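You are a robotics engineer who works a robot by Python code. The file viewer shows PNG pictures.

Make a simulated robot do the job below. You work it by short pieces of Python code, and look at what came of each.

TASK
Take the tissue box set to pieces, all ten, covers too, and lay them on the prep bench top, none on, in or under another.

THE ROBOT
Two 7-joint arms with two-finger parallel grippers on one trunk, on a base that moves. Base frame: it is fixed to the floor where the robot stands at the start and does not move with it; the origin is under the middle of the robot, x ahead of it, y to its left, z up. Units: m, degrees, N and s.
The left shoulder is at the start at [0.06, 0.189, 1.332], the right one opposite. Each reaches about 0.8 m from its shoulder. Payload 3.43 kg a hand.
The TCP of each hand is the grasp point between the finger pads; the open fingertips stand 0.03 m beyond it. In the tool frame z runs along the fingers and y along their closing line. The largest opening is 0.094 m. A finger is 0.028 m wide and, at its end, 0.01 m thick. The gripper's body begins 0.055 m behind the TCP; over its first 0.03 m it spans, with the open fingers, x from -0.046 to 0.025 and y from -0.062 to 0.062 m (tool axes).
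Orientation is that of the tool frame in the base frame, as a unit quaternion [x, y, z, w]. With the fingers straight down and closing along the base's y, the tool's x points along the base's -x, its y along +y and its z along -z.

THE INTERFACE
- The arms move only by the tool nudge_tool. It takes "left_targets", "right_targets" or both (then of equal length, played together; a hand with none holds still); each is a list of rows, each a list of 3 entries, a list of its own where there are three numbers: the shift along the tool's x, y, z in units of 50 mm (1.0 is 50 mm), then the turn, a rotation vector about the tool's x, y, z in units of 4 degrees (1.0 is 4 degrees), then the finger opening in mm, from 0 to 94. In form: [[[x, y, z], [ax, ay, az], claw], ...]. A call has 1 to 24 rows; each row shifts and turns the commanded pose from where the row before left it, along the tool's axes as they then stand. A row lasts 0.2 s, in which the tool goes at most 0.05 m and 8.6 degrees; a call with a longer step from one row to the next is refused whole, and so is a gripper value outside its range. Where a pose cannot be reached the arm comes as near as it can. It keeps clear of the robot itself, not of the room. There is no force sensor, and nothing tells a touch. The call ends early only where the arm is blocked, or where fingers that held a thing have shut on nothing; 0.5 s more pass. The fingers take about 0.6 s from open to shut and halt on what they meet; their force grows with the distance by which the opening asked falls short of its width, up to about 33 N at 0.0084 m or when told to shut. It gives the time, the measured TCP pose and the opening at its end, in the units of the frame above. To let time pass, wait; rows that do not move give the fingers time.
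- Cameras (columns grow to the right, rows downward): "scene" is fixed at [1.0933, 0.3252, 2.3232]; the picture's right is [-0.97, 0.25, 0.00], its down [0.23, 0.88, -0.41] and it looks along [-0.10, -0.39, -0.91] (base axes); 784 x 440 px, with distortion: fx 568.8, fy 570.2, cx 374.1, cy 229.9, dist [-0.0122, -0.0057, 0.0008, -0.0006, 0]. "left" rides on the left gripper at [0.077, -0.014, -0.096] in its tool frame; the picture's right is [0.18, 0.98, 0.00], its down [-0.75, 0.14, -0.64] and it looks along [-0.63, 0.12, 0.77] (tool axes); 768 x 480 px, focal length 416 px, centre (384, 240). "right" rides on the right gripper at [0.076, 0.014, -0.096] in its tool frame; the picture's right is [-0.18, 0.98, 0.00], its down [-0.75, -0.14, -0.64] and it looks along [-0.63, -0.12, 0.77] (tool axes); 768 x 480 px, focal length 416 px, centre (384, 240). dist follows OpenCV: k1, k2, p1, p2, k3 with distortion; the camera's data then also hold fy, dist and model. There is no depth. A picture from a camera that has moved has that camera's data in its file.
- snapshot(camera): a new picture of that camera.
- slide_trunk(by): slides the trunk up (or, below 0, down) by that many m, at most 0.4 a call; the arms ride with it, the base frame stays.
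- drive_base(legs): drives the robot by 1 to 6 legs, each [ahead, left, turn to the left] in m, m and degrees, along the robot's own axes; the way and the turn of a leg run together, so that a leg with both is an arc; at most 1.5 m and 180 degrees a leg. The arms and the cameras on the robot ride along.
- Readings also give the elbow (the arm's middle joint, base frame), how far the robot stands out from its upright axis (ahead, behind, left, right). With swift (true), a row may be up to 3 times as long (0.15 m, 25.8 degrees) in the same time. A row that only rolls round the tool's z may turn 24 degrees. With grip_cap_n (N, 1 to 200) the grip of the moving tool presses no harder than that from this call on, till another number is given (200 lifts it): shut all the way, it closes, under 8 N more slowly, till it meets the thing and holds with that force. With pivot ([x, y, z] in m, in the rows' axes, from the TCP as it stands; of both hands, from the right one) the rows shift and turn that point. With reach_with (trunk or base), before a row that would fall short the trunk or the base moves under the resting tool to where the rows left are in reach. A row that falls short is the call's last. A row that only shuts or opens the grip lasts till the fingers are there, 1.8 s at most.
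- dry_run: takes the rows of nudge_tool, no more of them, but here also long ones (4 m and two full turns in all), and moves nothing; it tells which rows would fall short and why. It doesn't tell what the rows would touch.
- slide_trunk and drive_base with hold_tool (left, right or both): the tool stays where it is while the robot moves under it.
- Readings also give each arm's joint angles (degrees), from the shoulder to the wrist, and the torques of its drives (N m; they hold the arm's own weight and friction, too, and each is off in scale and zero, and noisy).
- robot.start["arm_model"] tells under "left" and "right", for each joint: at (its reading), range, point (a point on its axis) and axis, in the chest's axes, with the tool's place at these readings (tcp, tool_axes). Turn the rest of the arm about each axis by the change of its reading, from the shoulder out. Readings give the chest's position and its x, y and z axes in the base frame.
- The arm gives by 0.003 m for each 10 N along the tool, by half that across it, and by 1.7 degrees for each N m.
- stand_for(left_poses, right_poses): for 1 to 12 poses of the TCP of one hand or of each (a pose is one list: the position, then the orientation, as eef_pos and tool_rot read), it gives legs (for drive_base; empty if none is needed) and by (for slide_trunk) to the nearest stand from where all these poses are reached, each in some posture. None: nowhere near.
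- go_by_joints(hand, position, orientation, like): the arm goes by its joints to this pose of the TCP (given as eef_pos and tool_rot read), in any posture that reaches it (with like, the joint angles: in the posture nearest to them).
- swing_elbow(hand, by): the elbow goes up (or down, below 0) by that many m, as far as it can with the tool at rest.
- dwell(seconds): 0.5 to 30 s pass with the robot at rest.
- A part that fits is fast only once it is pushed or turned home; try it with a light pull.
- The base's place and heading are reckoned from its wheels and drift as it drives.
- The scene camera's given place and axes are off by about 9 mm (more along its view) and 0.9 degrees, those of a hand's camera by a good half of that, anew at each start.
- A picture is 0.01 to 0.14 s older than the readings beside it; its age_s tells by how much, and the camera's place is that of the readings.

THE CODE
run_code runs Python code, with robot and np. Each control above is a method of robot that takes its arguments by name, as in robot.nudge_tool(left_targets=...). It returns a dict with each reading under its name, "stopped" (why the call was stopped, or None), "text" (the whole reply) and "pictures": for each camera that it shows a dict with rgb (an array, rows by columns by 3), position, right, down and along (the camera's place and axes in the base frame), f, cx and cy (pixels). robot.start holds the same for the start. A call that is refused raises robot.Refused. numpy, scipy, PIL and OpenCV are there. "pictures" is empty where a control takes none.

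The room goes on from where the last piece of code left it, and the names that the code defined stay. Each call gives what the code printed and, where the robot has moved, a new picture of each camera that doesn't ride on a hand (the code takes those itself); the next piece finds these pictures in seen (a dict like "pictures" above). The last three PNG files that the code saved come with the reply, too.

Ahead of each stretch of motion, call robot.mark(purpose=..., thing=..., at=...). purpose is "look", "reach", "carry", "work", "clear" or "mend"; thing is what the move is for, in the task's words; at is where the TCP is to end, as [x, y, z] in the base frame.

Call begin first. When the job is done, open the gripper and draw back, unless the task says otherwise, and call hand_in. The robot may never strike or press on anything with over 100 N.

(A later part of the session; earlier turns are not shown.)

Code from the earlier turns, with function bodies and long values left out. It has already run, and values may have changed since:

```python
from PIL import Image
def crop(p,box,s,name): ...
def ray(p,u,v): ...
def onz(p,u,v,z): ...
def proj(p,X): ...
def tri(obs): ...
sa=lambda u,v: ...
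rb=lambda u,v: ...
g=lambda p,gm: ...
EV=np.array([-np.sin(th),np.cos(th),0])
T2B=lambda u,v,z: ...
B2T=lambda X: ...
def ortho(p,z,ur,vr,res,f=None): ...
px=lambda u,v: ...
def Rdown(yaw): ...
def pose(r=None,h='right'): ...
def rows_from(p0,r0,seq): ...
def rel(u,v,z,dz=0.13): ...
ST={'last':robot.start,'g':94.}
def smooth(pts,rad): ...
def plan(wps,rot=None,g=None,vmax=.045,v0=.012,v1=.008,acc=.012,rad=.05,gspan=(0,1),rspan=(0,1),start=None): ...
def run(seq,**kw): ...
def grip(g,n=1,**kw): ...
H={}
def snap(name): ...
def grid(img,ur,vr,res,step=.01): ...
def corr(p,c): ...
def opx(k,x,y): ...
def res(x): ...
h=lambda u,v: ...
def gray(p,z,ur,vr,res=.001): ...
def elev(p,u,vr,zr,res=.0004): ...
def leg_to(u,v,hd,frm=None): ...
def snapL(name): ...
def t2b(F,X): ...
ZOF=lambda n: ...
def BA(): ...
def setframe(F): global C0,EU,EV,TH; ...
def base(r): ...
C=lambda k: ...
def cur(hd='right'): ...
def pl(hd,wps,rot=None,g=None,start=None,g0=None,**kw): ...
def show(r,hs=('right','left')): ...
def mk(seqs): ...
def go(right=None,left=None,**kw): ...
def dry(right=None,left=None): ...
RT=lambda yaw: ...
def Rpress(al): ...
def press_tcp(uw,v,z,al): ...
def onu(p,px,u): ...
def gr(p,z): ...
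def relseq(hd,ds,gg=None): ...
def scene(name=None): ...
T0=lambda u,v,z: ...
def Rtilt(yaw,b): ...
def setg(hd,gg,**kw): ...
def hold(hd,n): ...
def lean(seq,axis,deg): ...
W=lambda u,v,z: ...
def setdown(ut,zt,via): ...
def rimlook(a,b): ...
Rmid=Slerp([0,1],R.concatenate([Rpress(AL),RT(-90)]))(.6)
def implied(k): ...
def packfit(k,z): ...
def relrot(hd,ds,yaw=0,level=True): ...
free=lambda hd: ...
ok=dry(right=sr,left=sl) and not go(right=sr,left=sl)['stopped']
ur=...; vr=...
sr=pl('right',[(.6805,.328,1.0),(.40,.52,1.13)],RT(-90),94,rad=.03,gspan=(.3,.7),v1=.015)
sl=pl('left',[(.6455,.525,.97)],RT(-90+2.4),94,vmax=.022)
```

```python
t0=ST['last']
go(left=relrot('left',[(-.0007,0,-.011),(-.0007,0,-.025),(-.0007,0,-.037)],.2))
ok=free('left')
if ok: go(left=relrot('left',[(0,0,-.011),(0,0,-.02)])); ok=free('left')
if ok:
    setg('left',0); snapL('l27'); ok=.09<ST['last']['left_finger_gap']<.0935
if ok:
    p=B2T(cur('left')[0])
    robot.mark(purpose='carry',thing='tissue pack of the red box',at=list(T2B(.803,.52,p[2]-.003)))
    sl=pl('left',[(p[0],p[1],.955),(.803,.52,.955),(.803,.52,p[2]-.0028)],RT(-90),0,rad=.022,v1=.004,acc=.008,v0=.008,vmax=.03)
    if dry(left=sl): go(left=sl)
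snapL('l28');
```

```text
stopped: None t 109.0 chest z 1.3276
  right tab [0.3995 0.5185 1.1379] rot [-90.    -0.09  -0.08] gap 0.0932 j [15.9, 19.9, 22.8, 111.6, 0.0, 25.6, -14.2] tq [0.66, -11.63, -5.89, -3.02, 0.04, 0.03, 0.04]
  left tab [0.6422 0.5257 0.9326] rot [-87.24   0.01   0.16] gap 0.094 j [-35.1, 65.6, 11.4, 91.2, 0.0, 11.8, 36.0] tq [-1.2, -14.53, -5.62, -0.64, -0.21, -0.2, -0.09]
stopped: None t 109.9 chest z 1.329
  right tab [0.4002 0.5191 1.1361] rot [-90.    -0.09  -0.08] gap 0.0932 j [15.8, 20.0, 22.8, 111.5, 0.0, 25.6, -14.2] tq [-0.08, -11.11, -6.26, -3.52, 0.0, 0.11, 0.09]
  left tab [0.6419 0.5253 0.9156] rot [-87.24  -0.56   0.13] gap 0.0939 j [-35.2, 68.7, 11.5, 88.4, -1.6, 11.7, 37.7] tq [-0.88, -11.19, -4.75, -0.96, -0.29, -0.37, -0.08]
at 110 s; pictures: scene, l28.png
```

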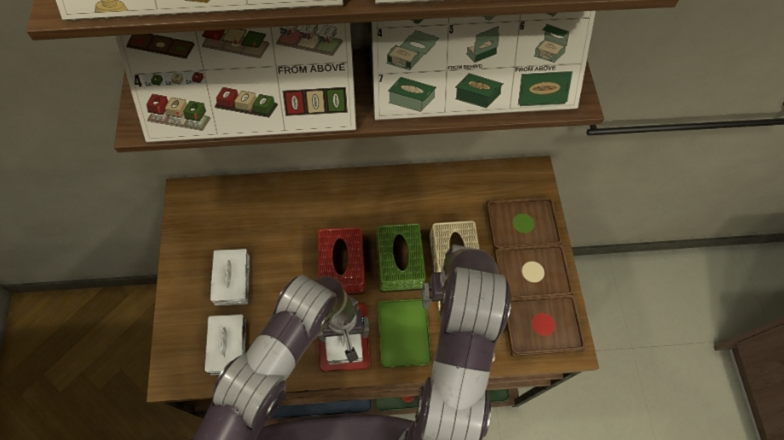

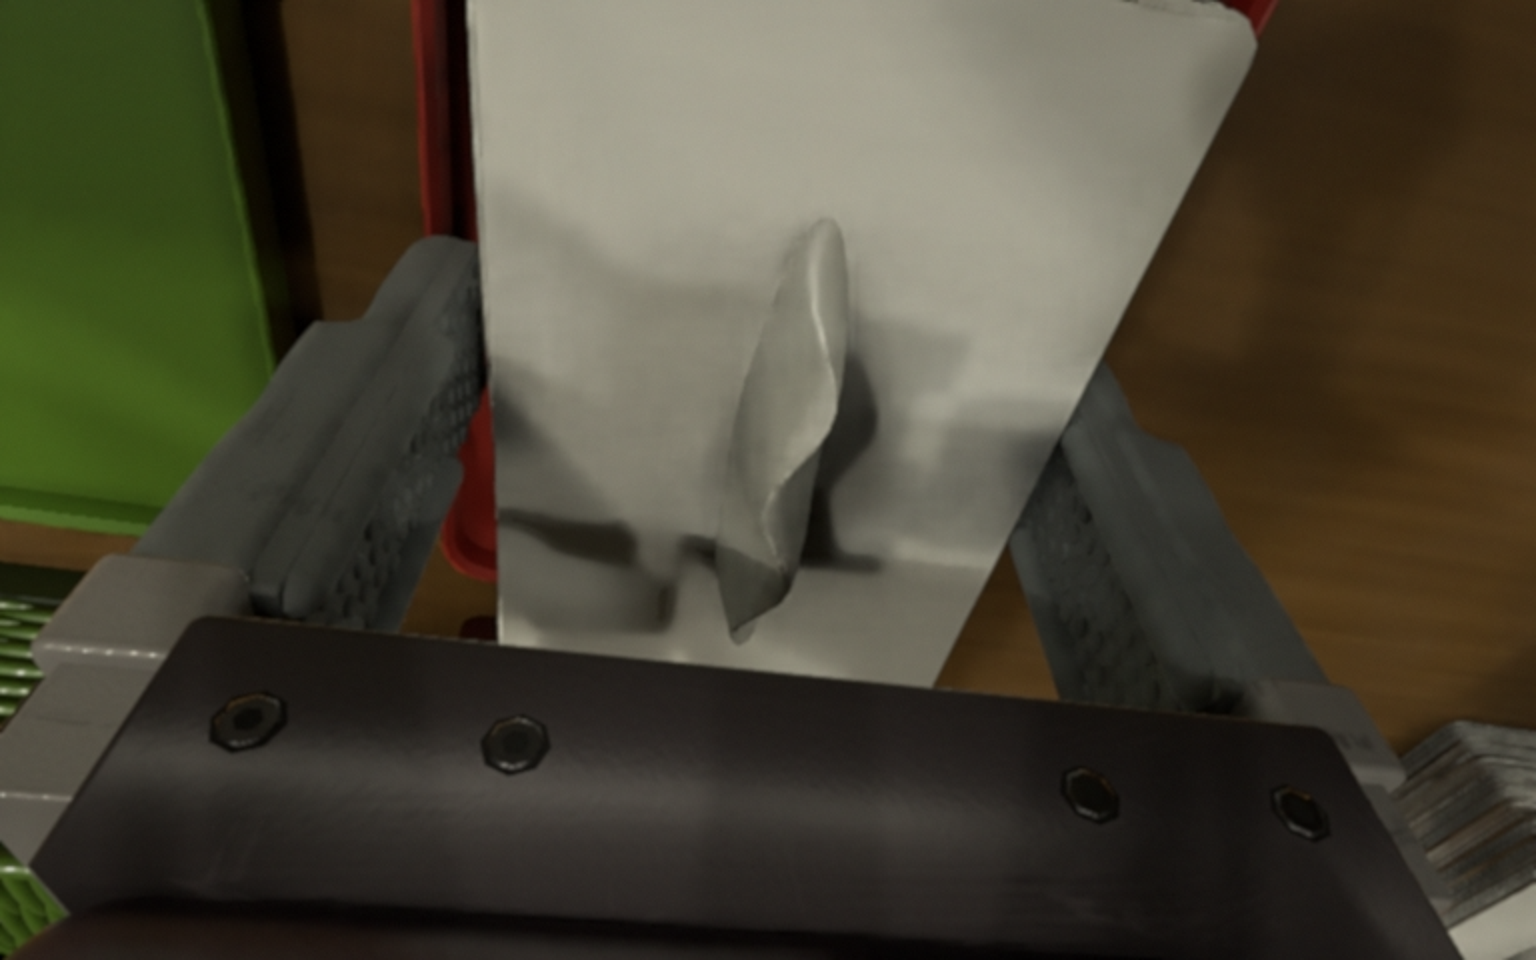

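```python
packfit('l28',.91)
go(left=relrot('left',[(.002,0,.003)]))
setg('left',0); snapL('l29'); ok=.083<ST['last']['left_finger_gap']<.0935
if ok:
    p=B2T(cur('left')[0])
    robot.mark(purpose='carry',thing='tissue pack of the red box',at=list(T2B(.803,.52,p[2]-.003)))
    sl=pl('left',[(p[0],p[1],.96),(.803,.52,.96),(.803,.52,p[2]-.003)],RT(-90),0,rad=.022,v1=.004,acc=.008,v0=.008,vmax=.03)
    if dry(left=sl): go(left=sl)
snapL('l30');
```

```text
l28 centre 0.0026 width 0.0854 yaw -0.5 implied [0.6432 0.5246 0.9147] [-87.26  -0.48   0.18]
stopped: None t 110.6 chest z 1.328
  right tab [0.4006 0.5184 1.1351] rot [-90.    -0.08   0.09] gap 0.0932 j [15.8, 19.9, 22.8, 111.5, 0.0, 25.7, -14.2] tq [0.75, -12.21, -5.62, -2.61, 0.05, -0.02, 0.07]
  left tab [0.6432 0.525  0.9138] rot [-87.24  -0.15   0.18] gap 0.094 j [-35.0, 68.6, 11.7, 88.6, -0.5, 11.2, 36.5] tq [-0.9, -14.85, -5.31, -0.5, -0.34, -0.2, 0.02]
stopped: None t 111.5 chest z 1.3282
  left tab [0.6444 0.5259 0.9169] rot [-87.41  -0.06   0.25] gap 0.0877 j [-34.7, 68.3, 11.7, 89.0, 0.9, 11.1, 34.9] tq [-1.28, -13.01, -5.12, -0.57, -0.43, -0.14, 0.08]
11 rows: every row is in reach
stopped: None t 114.1 chest z 1.328
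  right tab [0.4015 0.5193 1.1381] rot [-90.    -0.09  -0.08] gap 0.0932 j [15.8, 19.8, 22.9, 111.7, 0.0, 25.6, -14.2] tq [0.25, -11.18, -5.63, -3.48, 0.02, 0.05, 0.13]
  left tab [0.8036 0.5189 0.9139] rot [-90.08   0.01   0.16] gap 0.0876 j [-11.2, 62.7, 19.3, 97.0, 2.0, 1.1, 7.5] tq [-1.37, -10.79, -4.25, -0.1, -0.22, -0.12, -0.1]
at 114 s; pictures: scene, l29.png, l30.png
```

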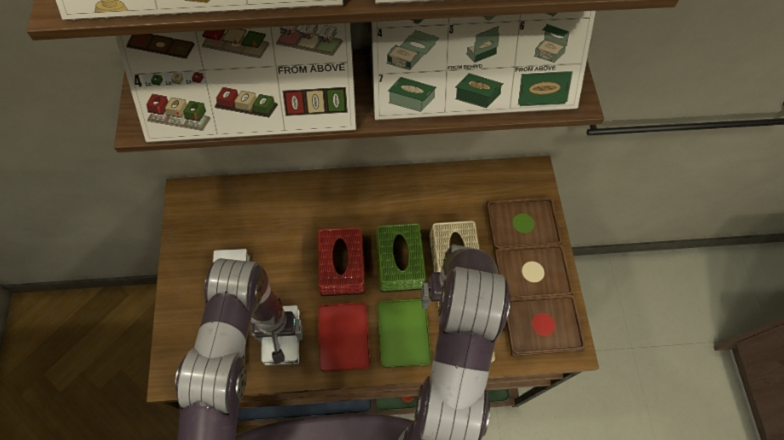

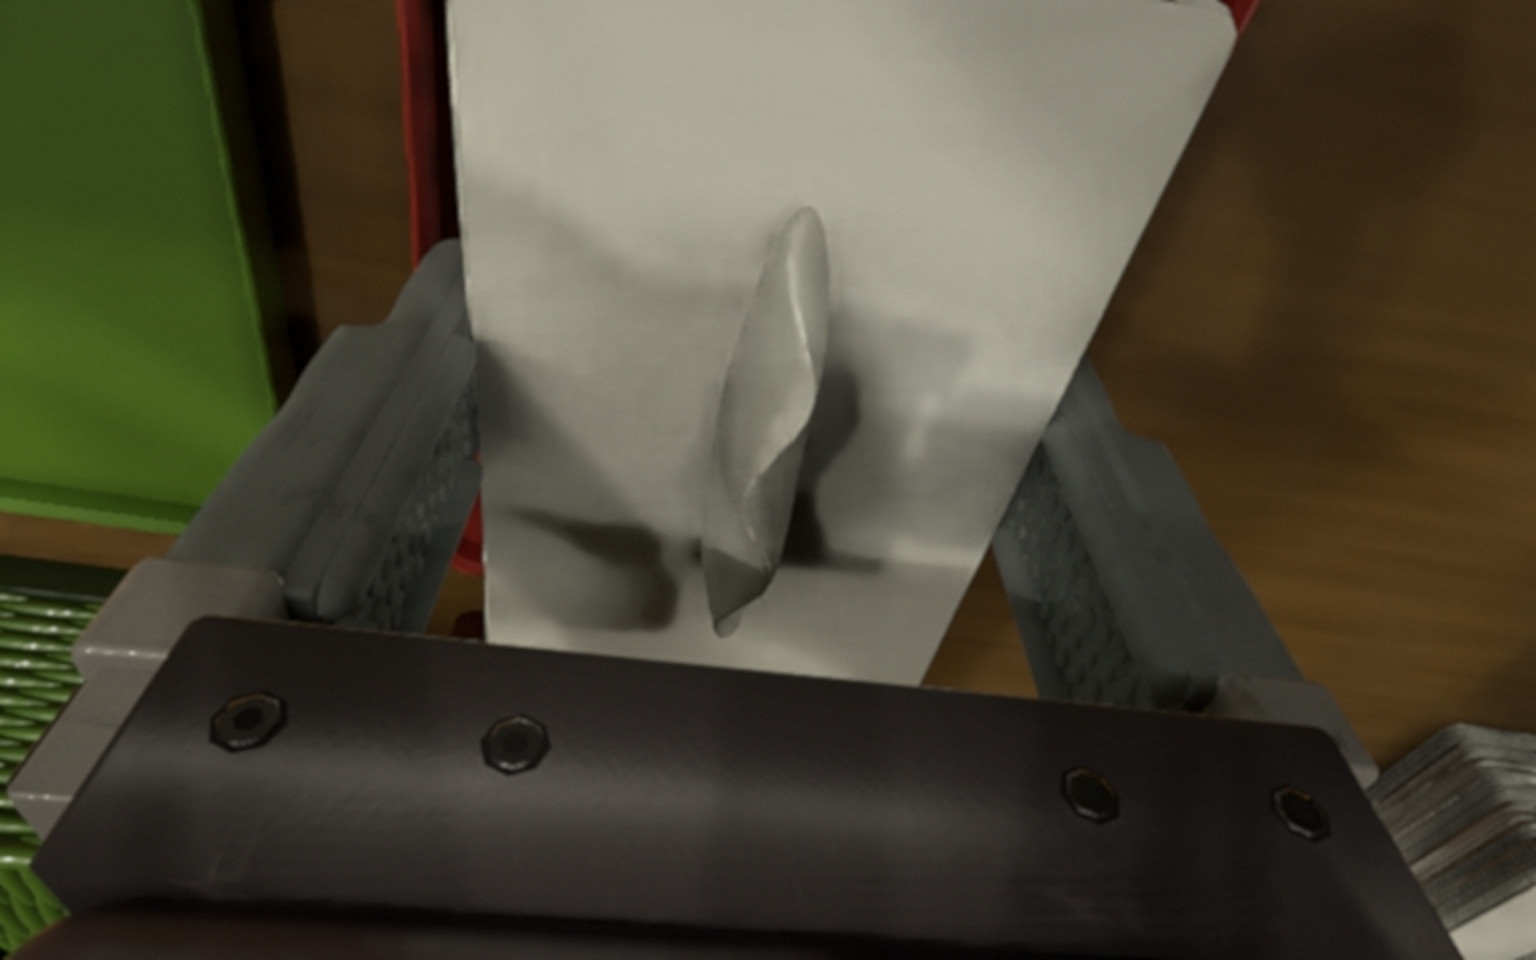

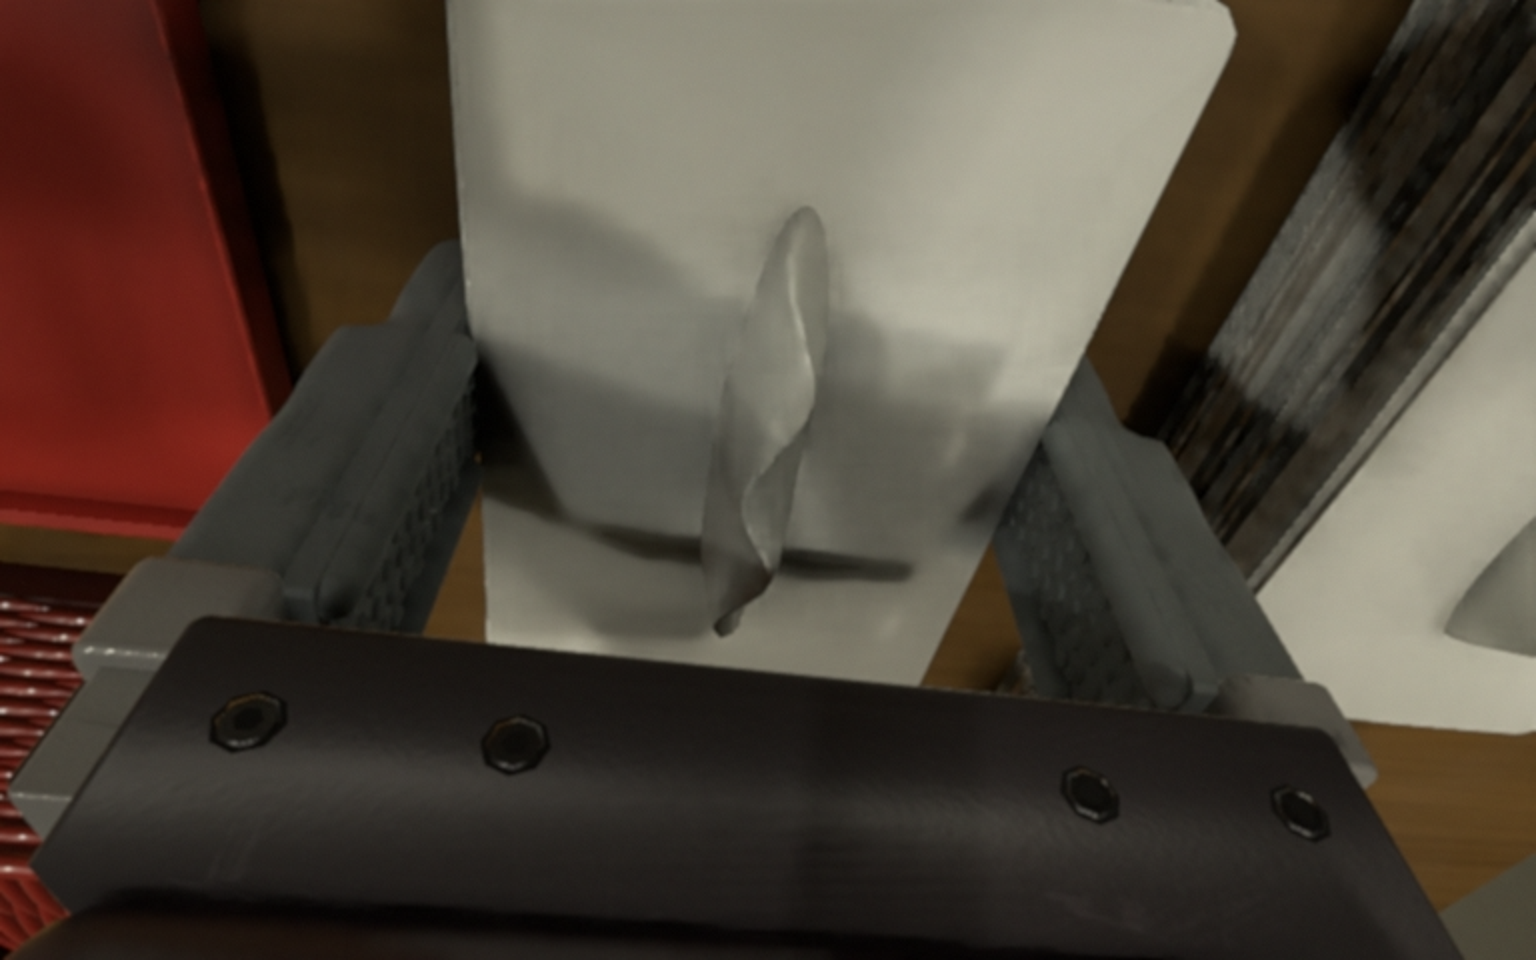

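```python
robot.mark(purpose='clear',thing='tissue pack of the red box',at=list(T2B(.803,.52,1.136)))
setg('left',94)
p=B2T(cur('left')[0])
sl=pl('left',[(p[0],p[1],1.136)],None,94,v0=.007,v1=.015,acc=.009)
if dry(left=sl): go(left=sl)
snapL('l31'); snap('h31')
S4=scene(); ur,vr=(-.05,1.2),(-.03,.7)
Image.fromarray(grid(ortho(S4,.865,ur,vr,.0009,f=T0),ur,vr,.0009,step=.05)).save('a.png')
```

```text
stopped: None t 114.9 chest z 1.3278
  left tab [0.8045 0.5195 0.912 ] rot [-90.08  -0.07   0.25] gap 0.094 j [-11.2, 63.1, 19.2, 96.9, 0.9, 0.9, 8.5] tq [-1.28, -12.56, -5.01, -0.03, -0.42, -0.11, 0.0]
8 rows: every row is in reach
stopped: None t 117.0 chest z 1.3278
  right tab [0.4004 0.5195 1.1372] rot [-90.    -0.09  -0.08] gap 0.0932 j [15.8, 19.9, 22.8, 111.6, 0.0, 25.7, -14.2] tq [0.58, -11.47, -5.66, -2.97, 0.06, 0.06, 0.1]
  left tab [0.8022 0.5193 1.1347] rot [-90.08  -0.08   0.09] gap 0.094 j [-11.3, 27.0, 11.6, 117.1, 0.0, 24.3, 9.5] tq [-0.67, -9.69, -5.81, -2.18, -0.24, -0.02, -0.07]
at 117 s; pictures: scene, l31.png, h31.png, a.png
```

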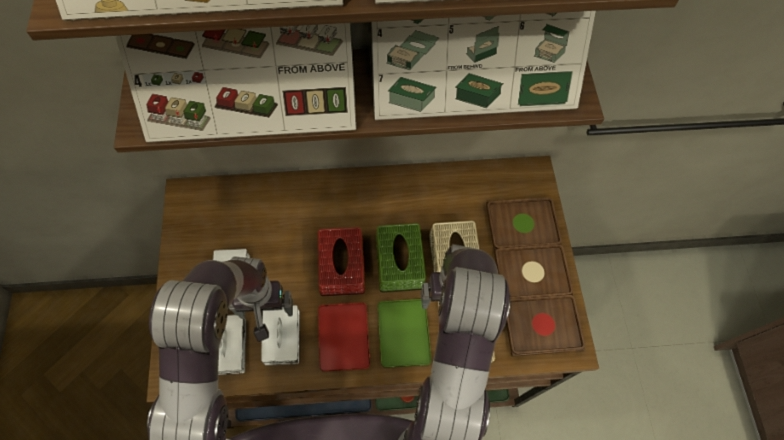

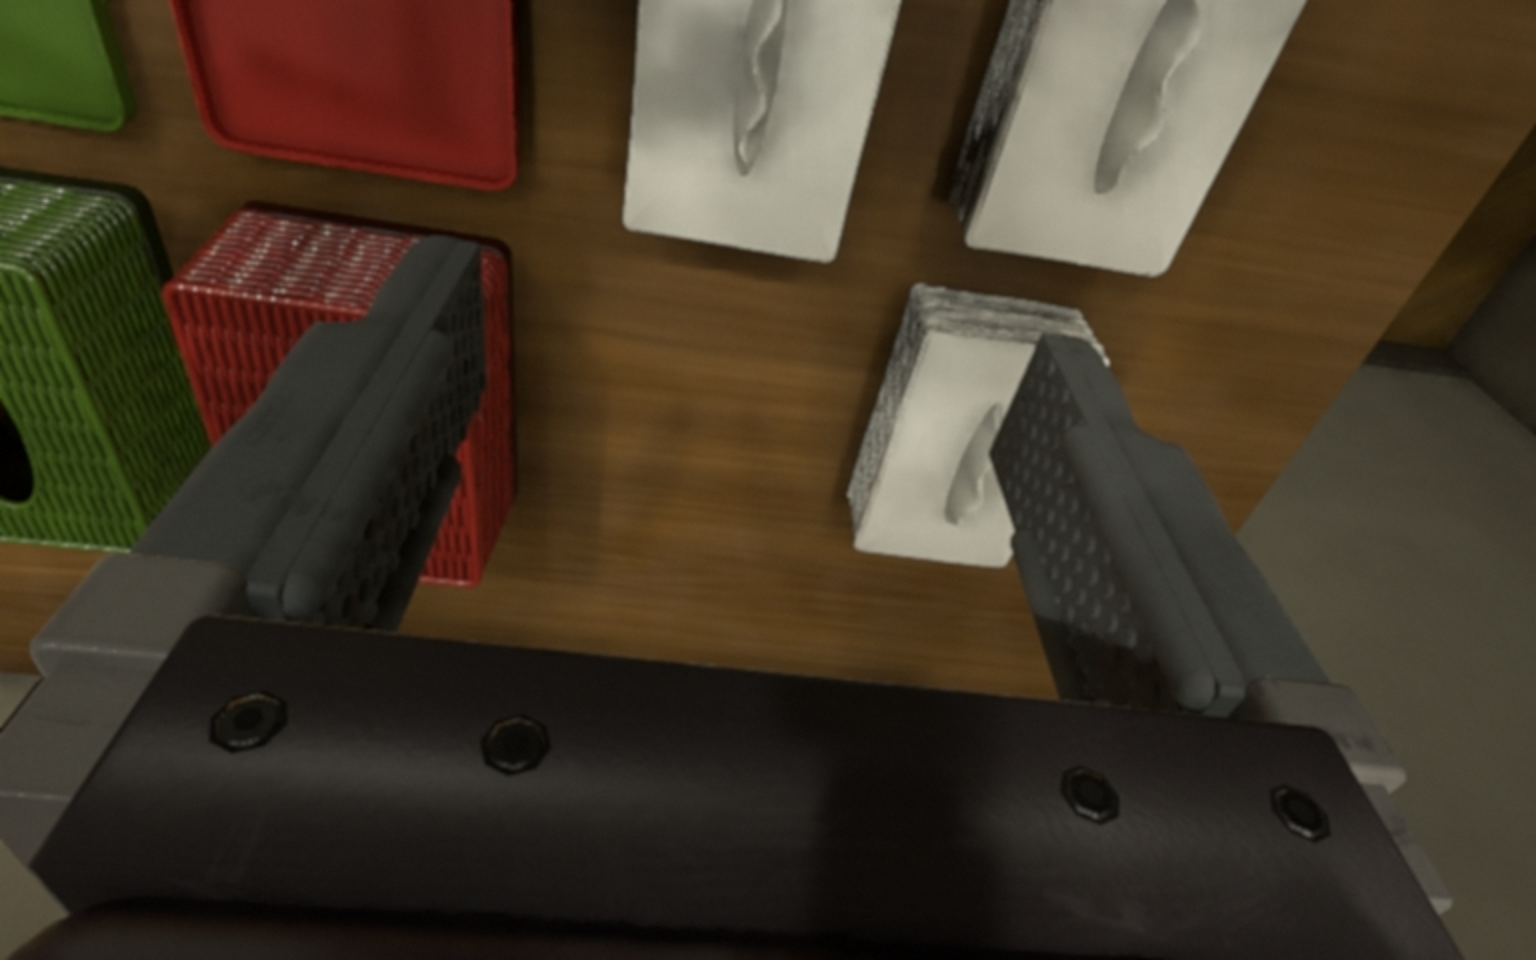

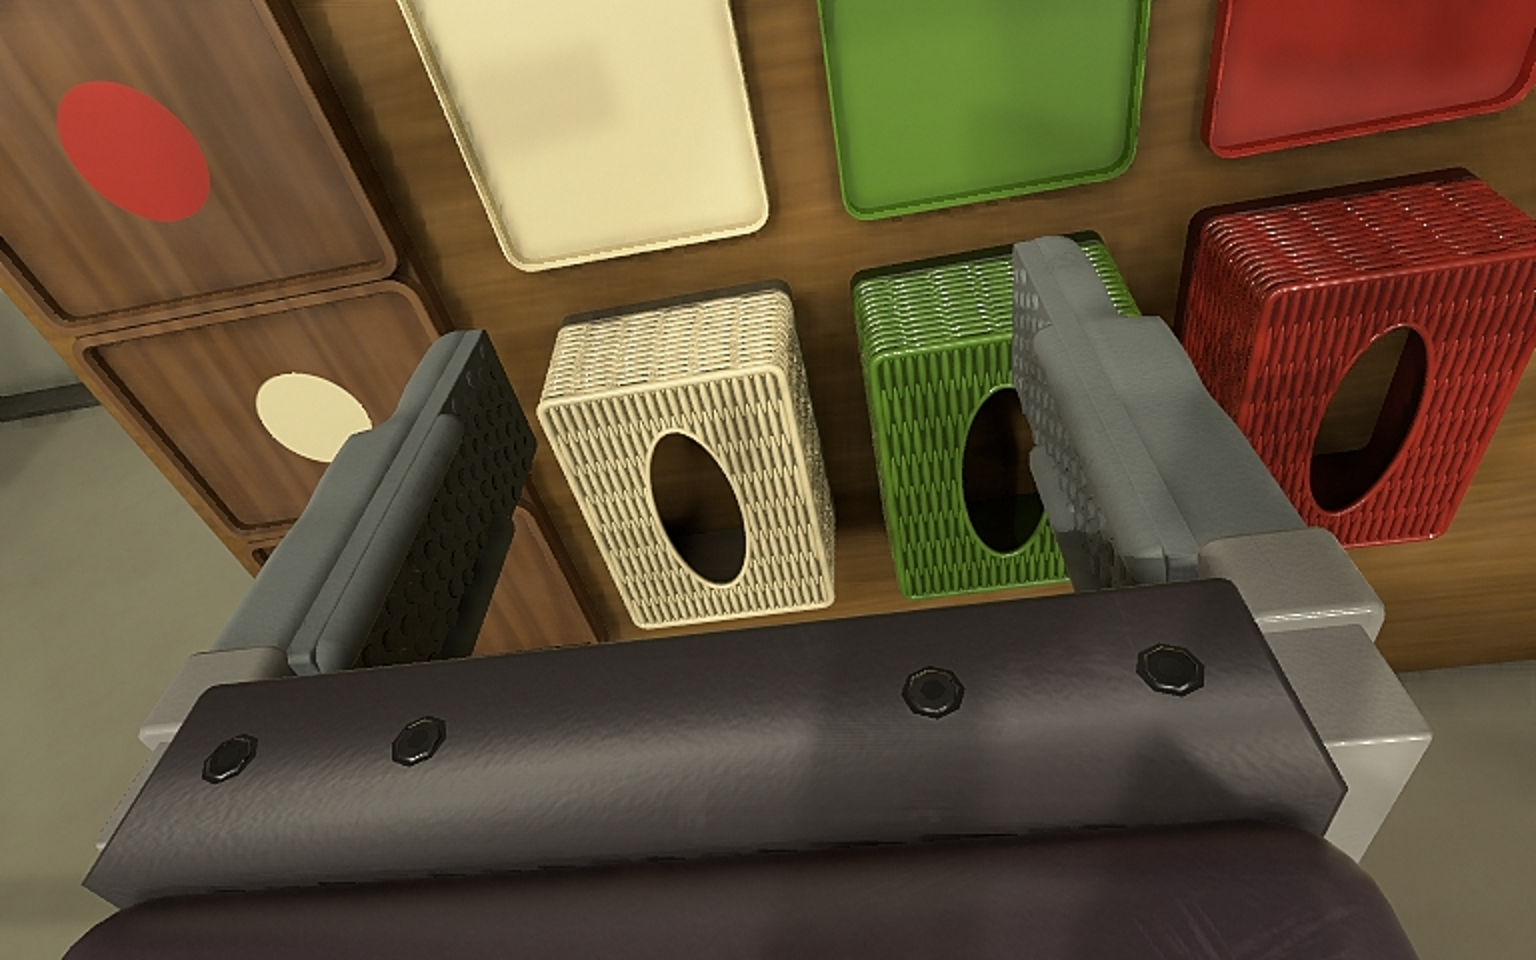

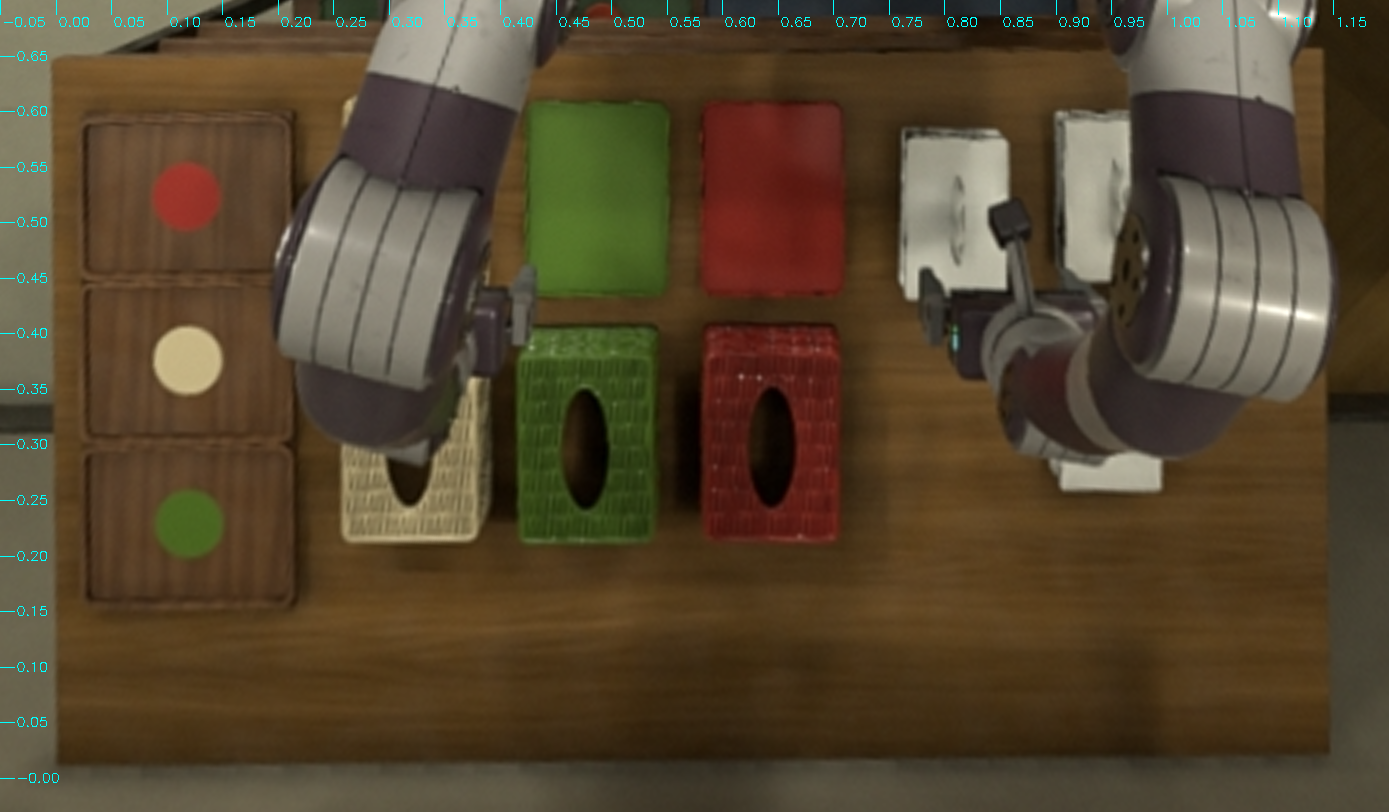

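Request:
hand_in()

```text
Handed in.
```

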